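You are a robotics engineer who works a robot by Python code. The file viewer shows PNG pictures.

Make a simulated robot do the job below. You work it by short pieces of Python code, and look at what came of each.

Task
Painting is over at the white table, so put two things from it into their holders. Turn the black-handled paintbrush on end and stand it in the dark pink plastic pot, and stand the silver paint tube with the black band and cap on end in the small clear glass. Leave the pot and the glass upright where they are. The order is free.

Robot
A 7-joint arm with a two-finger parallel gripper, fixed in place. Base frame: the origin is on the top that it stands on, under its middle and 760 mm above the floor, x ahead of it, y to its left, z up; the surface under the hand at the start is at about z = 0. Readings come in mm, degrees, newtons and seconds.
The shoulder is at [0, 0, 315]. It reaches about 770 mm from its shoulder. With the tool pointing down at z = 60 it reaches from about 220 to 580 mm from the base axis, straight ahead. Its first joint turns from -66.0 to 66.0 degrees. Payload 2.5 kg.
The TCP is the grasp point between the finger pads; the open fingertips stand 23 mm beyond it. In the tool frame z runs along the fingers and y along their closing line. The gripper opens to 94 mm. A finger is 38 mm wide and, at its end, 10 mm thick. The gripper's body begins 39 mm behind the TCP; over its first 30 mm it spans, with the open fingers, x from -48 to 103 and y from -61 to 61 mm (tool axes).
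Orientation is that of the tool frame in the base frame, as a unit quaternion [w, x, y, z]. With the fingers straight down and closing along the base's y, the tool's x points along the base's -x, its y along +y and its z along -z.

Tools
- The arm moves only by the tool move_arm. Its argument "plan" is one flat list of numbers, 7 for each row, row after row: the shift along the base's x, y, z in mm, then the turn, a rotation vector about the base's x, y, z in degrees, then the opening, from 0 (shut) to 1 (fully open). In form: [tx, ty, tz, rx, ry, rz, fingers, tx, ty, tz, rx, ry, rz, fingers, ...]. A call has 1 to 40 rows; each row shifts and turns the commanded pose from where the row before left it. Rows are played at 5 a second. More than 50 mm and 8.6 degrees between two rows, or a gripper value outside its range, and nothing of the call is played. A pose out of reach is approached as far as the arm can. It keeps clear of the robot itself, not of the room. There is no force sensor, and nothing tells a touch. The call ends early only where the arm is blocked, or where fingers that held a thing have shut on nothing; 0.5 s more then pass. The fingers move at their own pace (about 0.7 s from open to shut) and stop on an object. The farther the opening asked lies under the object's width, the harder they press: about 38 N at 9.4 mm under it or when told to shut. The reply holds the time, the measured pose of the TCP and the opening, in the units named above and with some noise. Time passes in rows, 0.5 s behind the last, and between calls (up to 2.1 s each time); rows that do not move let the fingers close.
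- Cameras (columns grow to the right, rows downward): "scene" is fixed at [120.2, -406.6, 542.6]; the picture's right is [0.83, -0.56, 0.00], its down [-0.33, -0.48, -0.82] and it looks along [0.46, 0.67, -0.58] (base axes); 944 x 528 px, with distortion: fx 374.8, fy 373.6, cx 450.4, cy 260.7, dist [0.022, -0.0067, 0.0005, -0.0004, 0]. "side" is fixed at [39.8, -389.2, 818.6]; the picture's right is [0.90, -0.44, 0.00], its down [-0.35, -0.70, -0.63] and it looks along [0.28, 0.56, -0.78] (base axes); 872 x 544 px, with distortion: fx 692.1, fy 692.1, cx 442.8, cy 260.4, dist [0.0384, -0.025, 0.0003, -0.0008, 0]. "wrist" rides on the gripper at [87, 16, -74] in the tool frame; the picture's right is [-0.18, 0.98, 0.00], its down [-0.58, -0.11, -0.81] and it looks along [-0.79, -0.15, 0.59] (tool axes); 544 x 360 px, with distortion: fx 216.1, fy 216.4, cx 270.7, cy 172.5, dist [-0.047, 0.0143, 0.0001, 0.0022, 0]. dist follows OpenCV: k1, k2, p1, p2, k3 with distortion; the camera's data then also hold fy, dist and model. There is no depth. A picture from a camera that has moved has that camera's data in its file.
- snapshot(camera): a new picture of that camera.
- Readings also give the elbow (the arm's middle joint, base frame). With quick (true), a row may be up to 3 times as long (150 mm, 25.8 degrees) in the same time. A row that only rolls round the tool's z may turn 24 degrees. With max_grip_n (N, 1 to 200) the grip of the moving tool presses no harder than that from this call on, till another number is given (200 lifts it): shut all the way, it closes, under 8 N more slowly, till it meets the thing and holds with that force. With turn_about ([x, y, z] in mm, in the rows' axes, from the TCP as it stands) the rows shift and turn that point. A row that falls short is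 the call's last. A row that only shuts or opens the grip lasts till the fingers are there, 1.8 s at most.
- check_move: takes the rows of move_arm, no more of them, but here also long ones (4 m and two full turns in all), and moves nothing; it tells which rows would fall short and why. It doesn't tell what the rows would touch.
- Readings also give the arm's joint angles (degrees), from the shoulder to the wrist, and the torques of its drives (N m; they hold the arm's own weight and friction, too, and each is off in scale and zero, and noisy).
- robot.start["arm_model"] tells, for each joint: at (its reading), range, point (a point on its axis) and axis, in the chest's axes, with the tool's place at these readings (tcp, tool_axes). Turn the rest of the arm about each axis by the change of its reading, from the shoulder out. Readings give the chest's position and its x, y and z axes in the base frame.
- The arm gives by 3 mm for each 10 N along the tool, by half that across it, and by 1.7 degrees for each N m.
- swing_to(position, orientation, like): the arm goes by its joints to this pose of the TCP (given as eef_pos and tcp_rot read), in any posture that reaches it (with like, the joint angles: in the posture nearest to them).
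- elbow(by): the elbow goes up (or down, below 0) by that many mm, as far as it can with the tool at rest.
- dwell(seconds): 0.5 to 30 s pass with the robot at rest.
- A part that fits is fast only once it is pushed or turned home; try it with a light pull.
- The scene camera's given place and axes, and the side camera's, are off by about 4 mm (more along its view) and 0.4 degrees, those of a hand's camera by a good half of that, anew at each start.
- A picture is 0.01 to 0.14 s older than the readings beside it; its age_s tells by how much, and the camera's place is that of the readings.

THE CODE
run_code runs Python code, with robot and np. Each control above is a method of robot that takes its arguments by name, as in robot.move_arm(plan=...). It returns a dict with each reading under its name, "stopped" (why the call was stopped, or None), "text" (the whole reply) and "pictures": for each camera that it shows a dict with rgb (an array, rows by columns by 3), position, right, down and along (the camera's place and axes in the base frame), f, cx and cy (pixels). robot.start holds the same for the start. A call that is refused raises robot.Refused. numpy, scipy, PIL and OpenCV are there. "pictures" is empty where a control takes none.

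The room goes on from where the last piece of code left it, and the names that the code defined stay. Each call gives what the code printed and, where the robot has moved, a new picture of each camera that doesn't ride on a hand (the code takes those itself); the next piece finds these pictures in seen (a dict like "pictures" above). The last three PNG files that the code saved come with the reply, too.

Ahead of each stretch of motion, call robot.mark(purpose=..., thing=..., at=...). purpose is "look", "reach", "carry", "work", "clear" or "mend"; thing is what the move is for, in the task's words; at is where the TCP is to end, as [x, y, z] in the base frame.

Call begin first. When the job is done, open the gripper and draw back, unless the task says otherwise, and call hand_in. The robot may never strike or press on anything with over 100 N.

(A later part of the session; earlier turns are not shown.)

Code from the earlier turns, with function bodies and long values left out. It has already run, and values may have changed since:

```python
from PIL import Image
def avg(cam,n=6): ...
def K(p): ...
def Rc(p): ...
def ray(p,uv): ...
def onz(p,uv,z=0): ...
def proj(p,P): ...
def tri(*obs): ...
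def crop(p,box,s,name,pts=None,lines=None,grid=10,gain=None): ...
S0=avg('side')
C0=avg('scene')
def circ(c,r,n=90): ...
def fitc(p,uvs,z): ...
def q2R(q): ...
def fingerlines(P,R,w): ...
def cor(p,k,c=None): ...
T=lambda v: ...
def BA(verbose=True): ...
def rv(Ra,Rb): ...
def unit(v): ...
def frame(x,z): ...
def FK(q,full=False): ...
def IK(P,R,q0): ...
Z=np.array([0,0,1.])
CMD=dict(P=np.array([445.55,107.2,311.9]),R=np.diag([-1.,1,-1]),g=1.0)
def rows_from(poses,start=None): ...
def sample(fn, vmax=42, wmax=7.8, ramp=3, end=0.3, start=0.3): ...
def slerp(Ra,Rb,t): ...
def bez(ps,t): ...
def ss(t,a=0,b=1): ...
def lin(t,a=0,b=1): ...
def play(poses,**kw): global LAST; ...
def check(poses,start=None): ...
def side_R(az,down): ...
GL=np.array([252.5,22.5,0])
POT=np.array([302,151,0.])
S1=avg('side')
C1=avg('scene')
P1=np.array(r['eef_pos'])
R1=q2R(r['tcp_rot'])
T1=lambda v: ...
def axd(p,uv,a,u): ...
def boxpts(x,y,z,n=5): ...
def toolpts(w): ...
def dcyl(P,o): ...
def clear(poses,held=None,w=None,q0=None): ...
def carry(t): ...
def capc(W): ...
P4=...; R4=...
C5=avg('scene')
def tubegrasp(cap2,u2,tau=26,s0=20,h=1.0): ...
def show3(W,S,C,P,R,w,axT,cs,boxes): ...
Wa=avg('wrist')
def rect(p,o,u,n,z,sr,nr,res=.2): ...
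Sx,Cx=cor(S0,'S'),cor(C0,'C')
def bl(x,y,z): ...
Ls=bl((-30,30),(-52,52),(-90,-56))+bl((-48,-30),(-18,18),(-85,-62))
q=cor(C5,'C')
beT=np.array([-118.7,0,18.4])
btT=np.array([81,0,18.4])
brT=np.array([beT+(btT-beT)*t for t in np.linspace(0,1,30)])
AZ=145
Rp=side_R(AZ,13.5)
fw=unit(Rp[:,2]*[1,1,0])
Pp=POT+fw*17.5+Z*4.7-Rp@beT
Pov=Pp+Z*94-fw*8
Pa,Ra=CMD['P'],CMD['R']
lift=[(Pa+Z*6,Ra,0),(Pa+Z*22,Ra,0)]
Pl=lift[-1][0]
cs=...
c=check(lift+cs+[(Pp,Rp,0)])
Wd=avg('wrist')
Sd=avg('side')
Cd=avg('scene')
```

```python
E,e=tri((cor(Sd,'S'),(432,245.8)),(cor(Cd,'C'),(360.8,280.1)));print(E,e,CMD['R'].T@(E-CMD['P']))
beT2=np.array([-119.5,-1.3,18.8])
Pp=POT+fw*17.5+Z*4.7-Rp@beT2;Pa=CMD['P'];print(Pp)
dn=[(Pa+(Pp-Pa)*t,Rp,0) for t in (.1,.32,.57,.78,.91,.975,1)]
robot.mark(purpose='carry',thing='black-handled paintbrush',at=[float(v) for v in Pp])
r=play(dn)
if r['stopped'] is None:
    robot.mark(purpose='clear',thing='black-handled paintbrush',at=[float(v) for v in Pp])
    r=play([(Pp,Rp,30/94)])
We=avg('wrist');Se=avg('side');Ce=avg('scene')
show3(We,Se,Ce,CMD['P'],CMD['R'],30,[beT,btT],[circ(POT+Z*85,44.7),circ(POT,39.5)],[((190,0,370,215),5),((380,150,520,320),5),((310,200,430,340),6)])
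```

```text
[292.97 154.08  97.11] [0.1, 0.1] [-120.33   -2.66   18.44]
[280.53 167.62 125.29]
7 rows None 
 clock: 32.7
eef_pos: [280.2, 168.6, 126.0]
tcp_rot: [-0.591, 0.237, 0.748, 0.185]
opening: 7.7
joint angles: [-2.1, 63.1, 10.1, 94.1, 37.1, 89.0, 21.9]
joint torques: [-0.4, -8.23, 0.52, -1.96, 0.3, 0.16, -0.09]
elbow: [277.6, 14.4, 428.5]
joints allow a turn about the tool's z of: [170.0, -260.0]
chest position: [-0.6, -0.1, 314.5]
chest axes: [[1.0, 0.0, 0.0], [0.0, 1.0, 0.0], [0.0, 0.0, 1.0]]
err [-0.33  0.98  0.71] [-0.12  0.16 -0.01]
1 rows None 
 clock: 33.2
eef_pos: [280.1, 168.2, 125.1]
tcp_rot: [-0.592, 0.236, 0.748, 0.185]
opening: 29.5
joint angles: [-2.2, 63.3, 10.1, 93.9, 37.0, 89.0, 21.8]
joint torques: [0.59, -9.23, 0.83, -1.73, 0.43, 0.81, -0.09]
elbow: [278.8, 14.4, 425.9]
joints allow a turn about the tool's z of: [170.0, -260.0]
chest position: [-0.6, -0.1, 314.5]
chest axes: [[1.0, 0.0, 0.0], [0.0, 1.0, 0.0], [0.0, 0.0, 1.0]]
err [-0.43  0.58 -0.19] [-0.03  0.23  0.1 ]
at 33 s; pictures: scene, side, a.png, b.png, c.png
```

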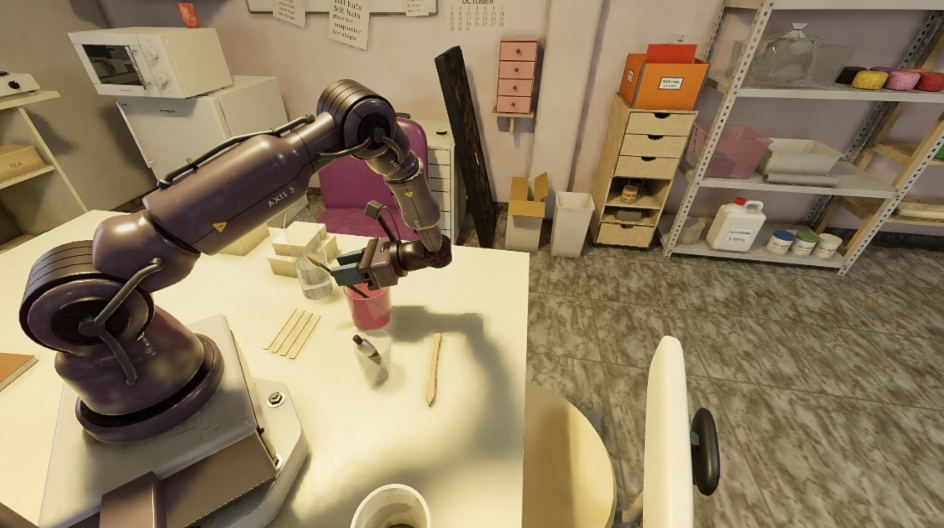

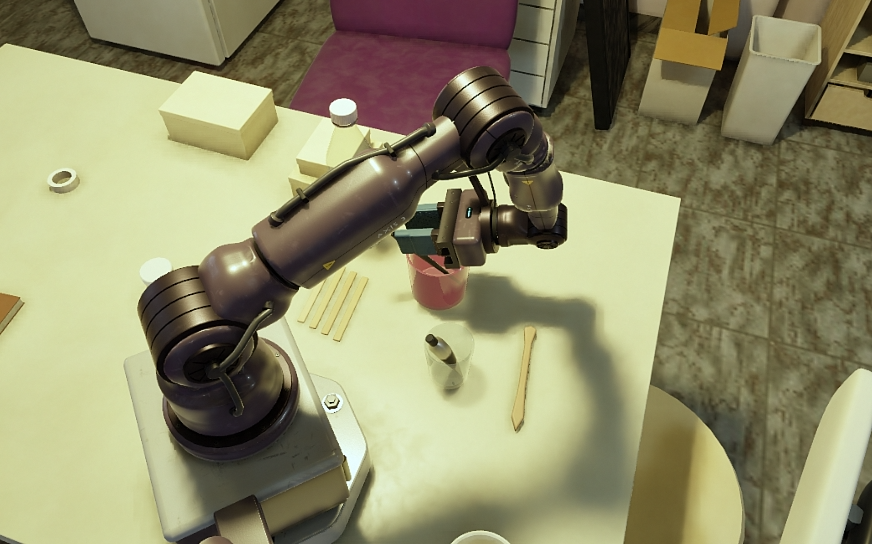

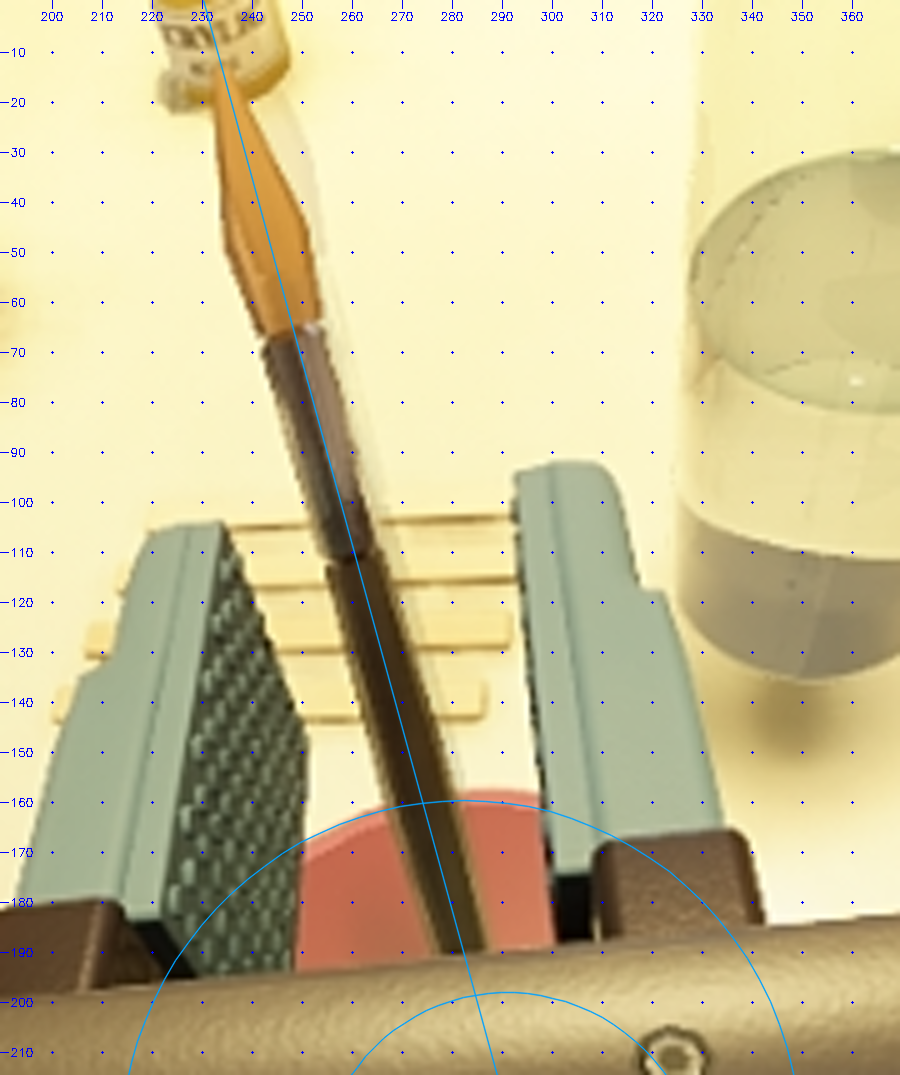

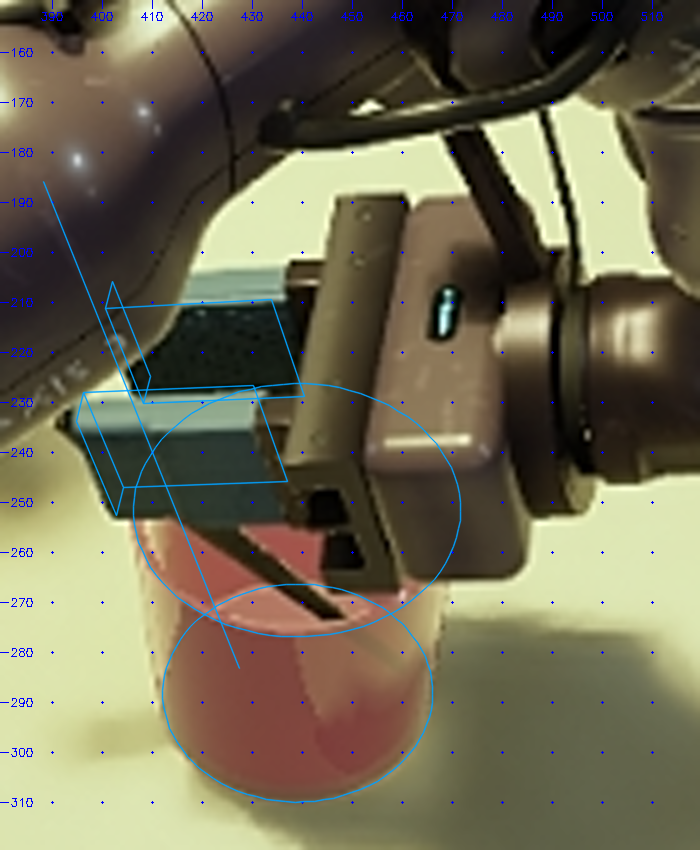

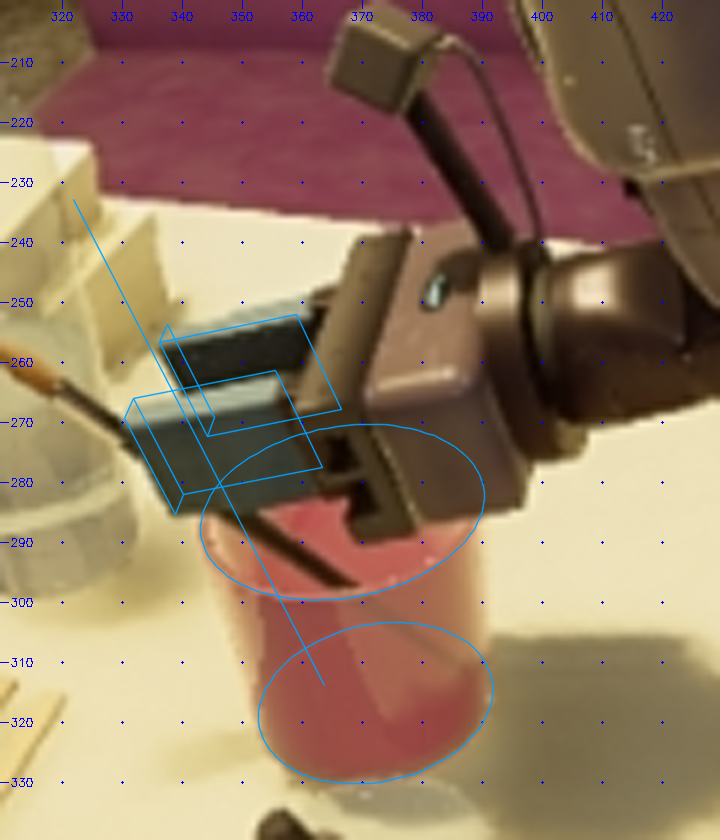

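```python
Pa=CMD['P'];Pe=Pa-fw*105+Z*110;Re=side_R(AZ,38)
out=sample(lambda t:(bez([Pa,Pa+Z*35-fw*20,Pe],t),slerp(Rp,Re,lin(t,.15,1)),30/94+(1-30/94)*lin(t,.25,.9)),vmax=35,ramp=2)
c=check(out);print(c);clear(out)
if c.startswith('every'):
    robot.mark(purpose='clear',thing='black-handled paintbrush',at=[float(v) for v in Pe])
    r=play(out)
    Wf=avg('wrist');Sf=avg('side');Cf=avg('scene')
    cs_=[circ(POT+Z*85,44.7),circ(POT,39.5),circ(GL+Z*70.5,31),circ(GL,26)]
    for p,k,box,sc,n in [(Wf,'W',(60,0,460,215),3,'a.png'),(Sf,'S',(340,190,520,400),5,'b.png'),(Cf,'C',(280,235,420,395),6,'c.png')]:
        q=cor(p,k);crop(q,box,sc,n,lines=[proj(q,c) for c in cs_],grid=20 if k=='W' else 10)
```

```text
every row is in reach
0 [285. 165. 133.] ['fing:pot 24', 'body:pot 11', 'cam:bottle 112'] [-6. 62.  5. 94. 40. 92. 19.] 0.0
1 [294. 158. 148.] ['fing:pot 38', 'body:pot 28', 'cam:bottle 117'] [-7. 58.  2. 94. 40. 93. 20.] 0.0
2 [311. 146. 171.] ['fing:pot 59', 'body:pot 61', 'cam:bottle 130'] [-7. 53. -0. 94. 38. 92. 22.] 0.0
3 [329. 134. 194.] ['fing:pot 81', 'body:pot 97', 'cam:bottle 148'] [-7. 49. -1. 92. 35. 92. 24.] 0.0
4 [348. 120. 215.] ['fing:pot 103', 'body:pot 132', 'cam:bottle 169'] [-5. 46. -1. 89. 33. 93. 26.] 0.0
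5 [361. 111. 229.] ['fing:pot 120', 'body:pot 155', 'cam:bottle 184'] [-5. 45. -1. 87. 31. 94. 28.] 0.0
6 [367. 107. 235.] ['fing:pot 128', 'body:pot 165', 'cam:bottle 191'] [-4. 44. -0. 85. 30. 95. 29.] 0.0
7 rows None 
 clock: 35.1
eef_pos: [368.7, 105.2, 237.6]
tcp_rot: [-0.42, 0.271, 0.856, 0.135]
opening: 94.1
joint angles: [-0.8, 44.5, 3.7, 84.7, 27.9, 94.5, 30.3]
joint torques: [0.6, -9.97, 0.04, -3.49, 0.49, 0.59, -0.05]
elbow: [231.2, 4.4, 509.4]
joints allow a turn about the tool's z of: [160.0, -270.0]
chest position: [-0.6, -0.1, 314.5]
chest axes: [[1.0, 0.0, 0.0], [0.0, 1.0, 0.0], [0.0, 0.0, 1.0]]
err [ 2.16 -2.19  2.31] [ 0.35  0.16 -0.23]
at 35 s; pictures: scene, side, a.png, b.png, c.png
```

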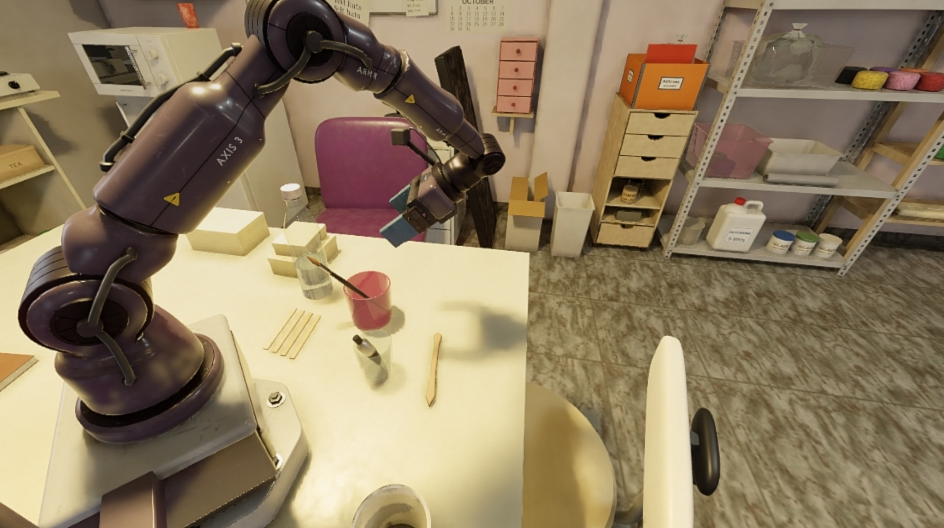

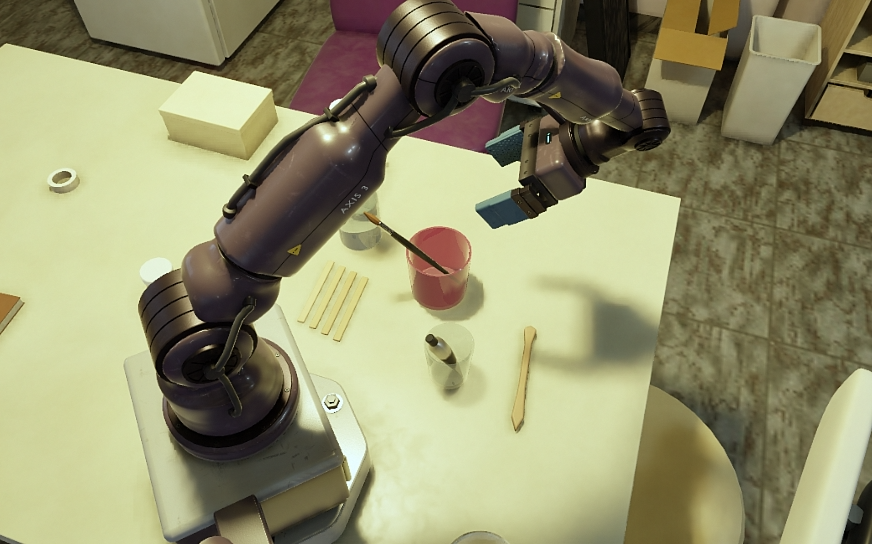

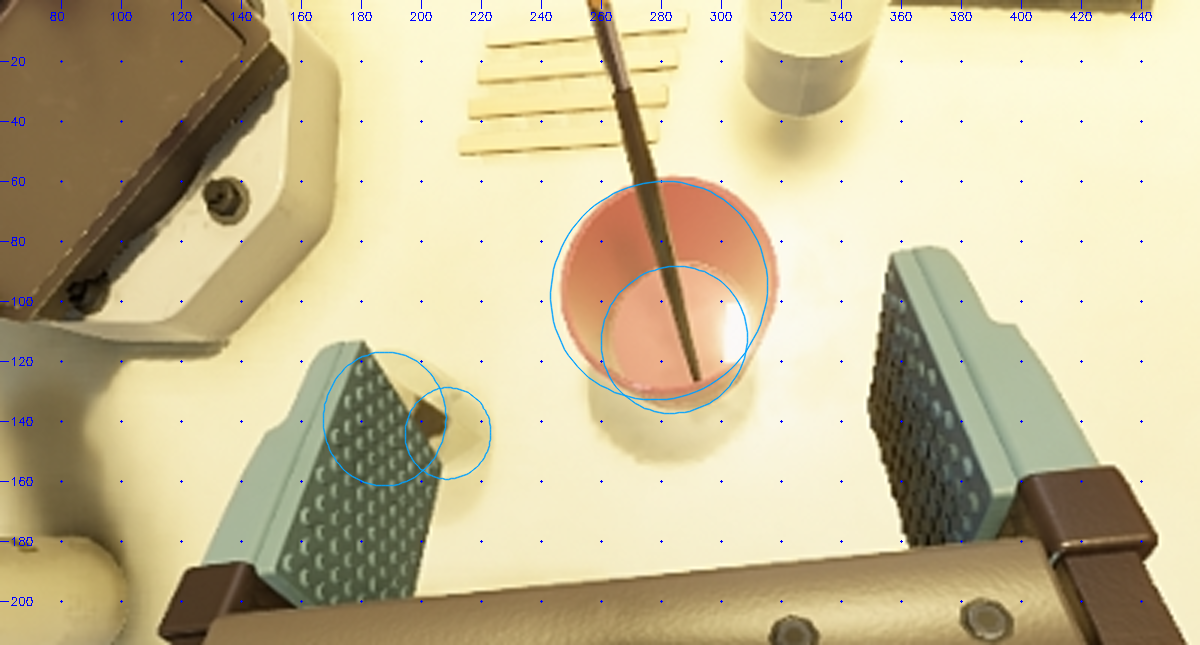

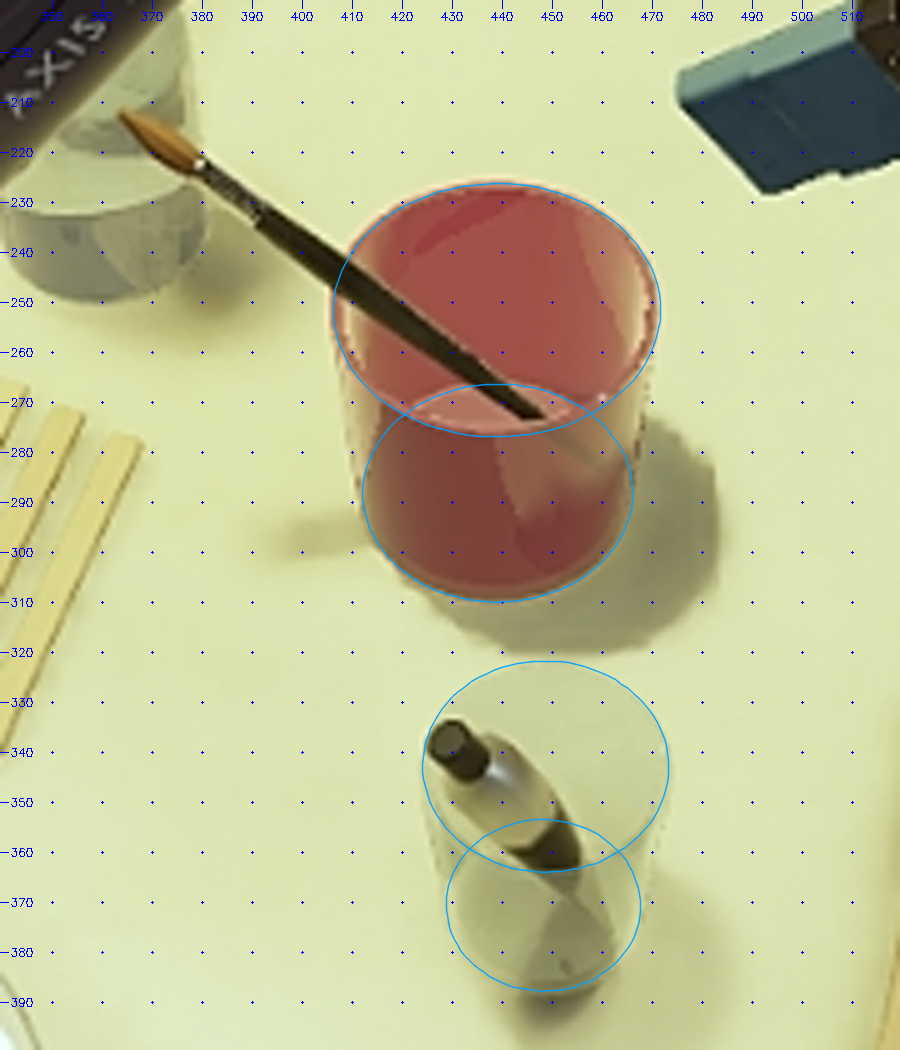

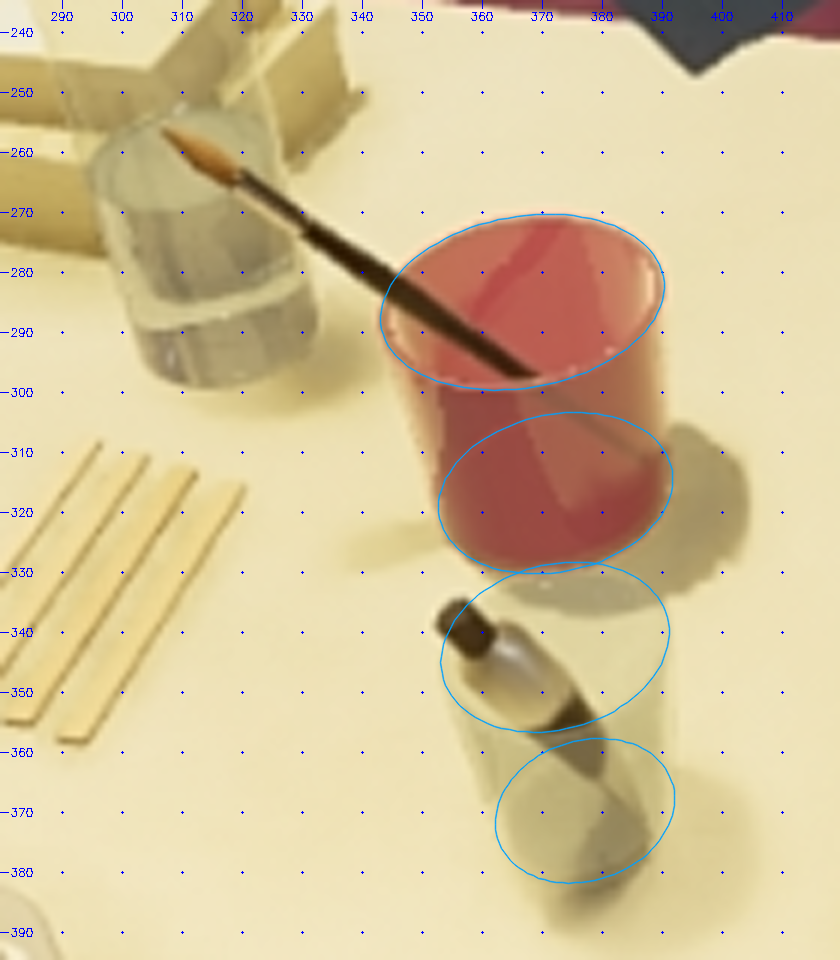

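```python
Wg=avg('wrist',10);Sg=avg('side',10);Cg=avg('scene',10)
w_,s_,c_=cor(Wg,'W'),cor(Sg,'S'),cor(Cg,'C')
tip=tri((s_,(363.5,212.3)),(c_,(306.7,256.2)),(cor(We,'W'),(233.5,14)));fer=tri((s_,(391.5,232)),(c_,(330.5,272.5)),(w_,(267.3,29.5)));end=tri((s_,(461,283.5)),(c_,(388.5,311.5)),(w_,(292,126.5)))
print(tip,fer,end)
d=tip[0]-end[0];print(np.linalg.norm(d),np.degrees(np.arccos(d[2]/np.linalg.norm(d))),np.linalg.norm((end[0]-POT)[:2]))
print('tube cap',tri((s_,(429.5,337.7)),(c_,(355.5,337.5)),(cor(Wa,'W'),(262,96))))
print(np.abs(Sg['rgb'][190:400,340:475].astype(int)-Sf['rgb'][190:400,340:475]).max(),np.abs(Wg['rgb'][:140,240:325].astype(int)-Wf['rgb'][:140,240:325]).max())
crop(w_,(235,50,330,150),10,'a.png')
crop(s_,(400,220,480,320),10,'b.png',gain=(40,190),lines=[proj(s_,circ(POT+Z*3.5,37.3))])
Image.fromarray(np.clip(np.abs(Sg['rgb'].astype(int)-S0['rgb'])*3,0,255).astype(np.uint8)).save('c.png')
```

```text
(array([217.4 , 199.88, 157.1 ]), [1.0, 0.9, 1.8]) (array([248.32, 186.54, 114.87]), [0.3, 0.7, 0.9]) (array([331.95, 142.8 ,   3.45]), [1.9, 3.0, 4.7])
199.96720807868178 39.79257878630254 31.050109659843326
tube cap (array([227.93,  26.9 ,  92.24]), [0.2, 0.6, 0.8])
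2 5
at 35 s; pictures: a.png, b.png, c.png
```

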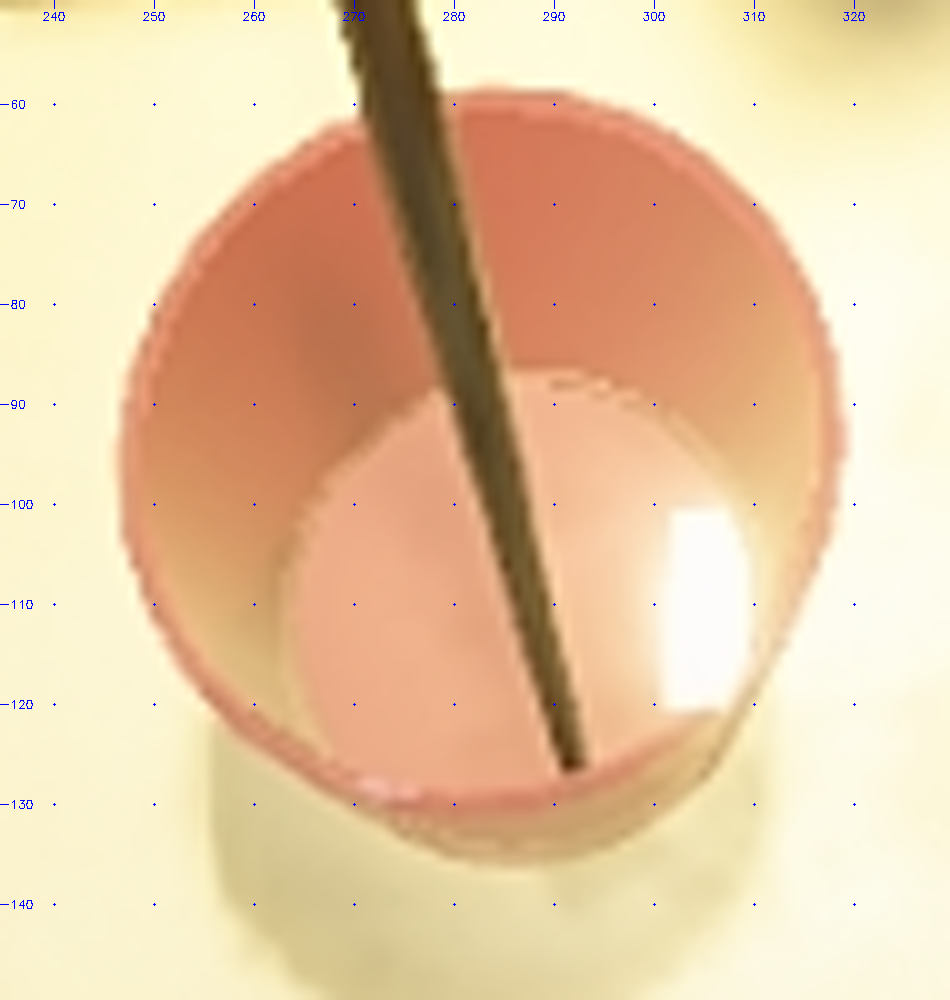

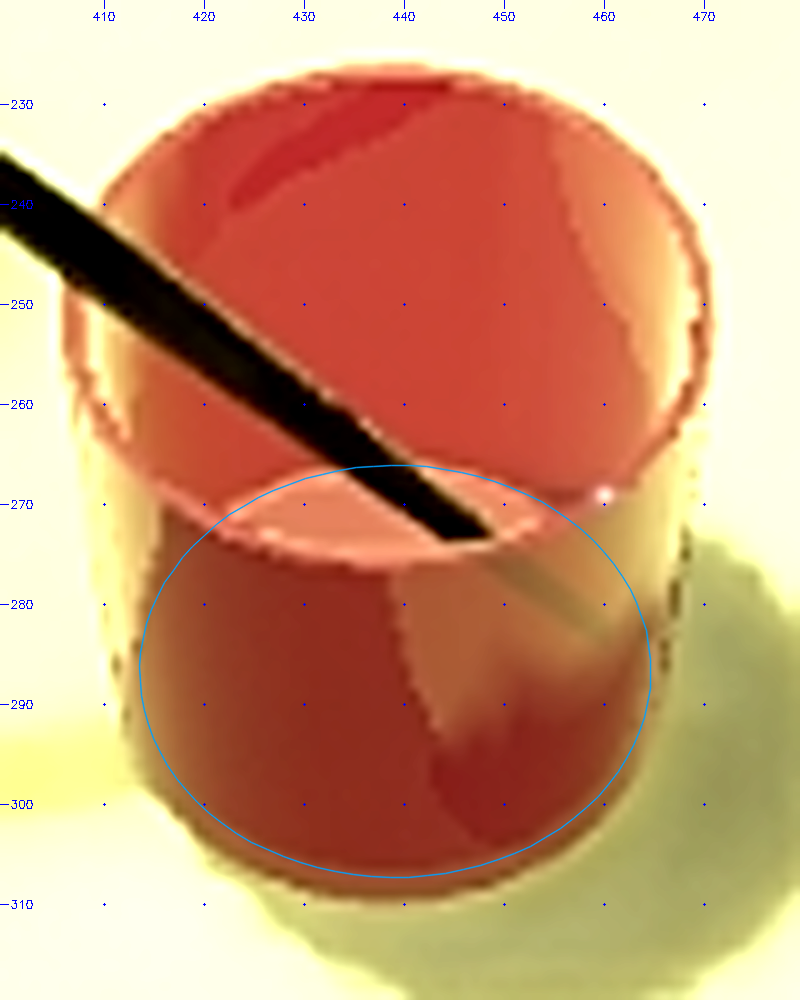

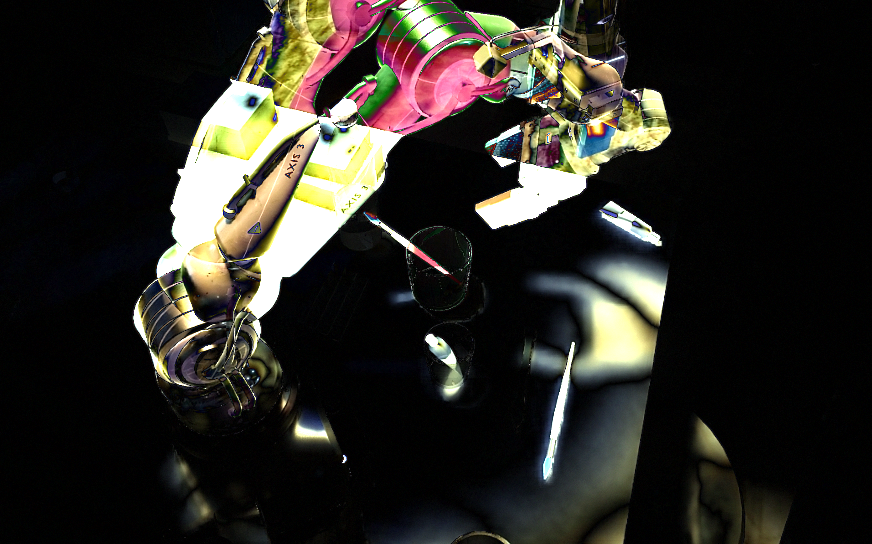

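Request:
hand_in()

```text
Handed in.
```

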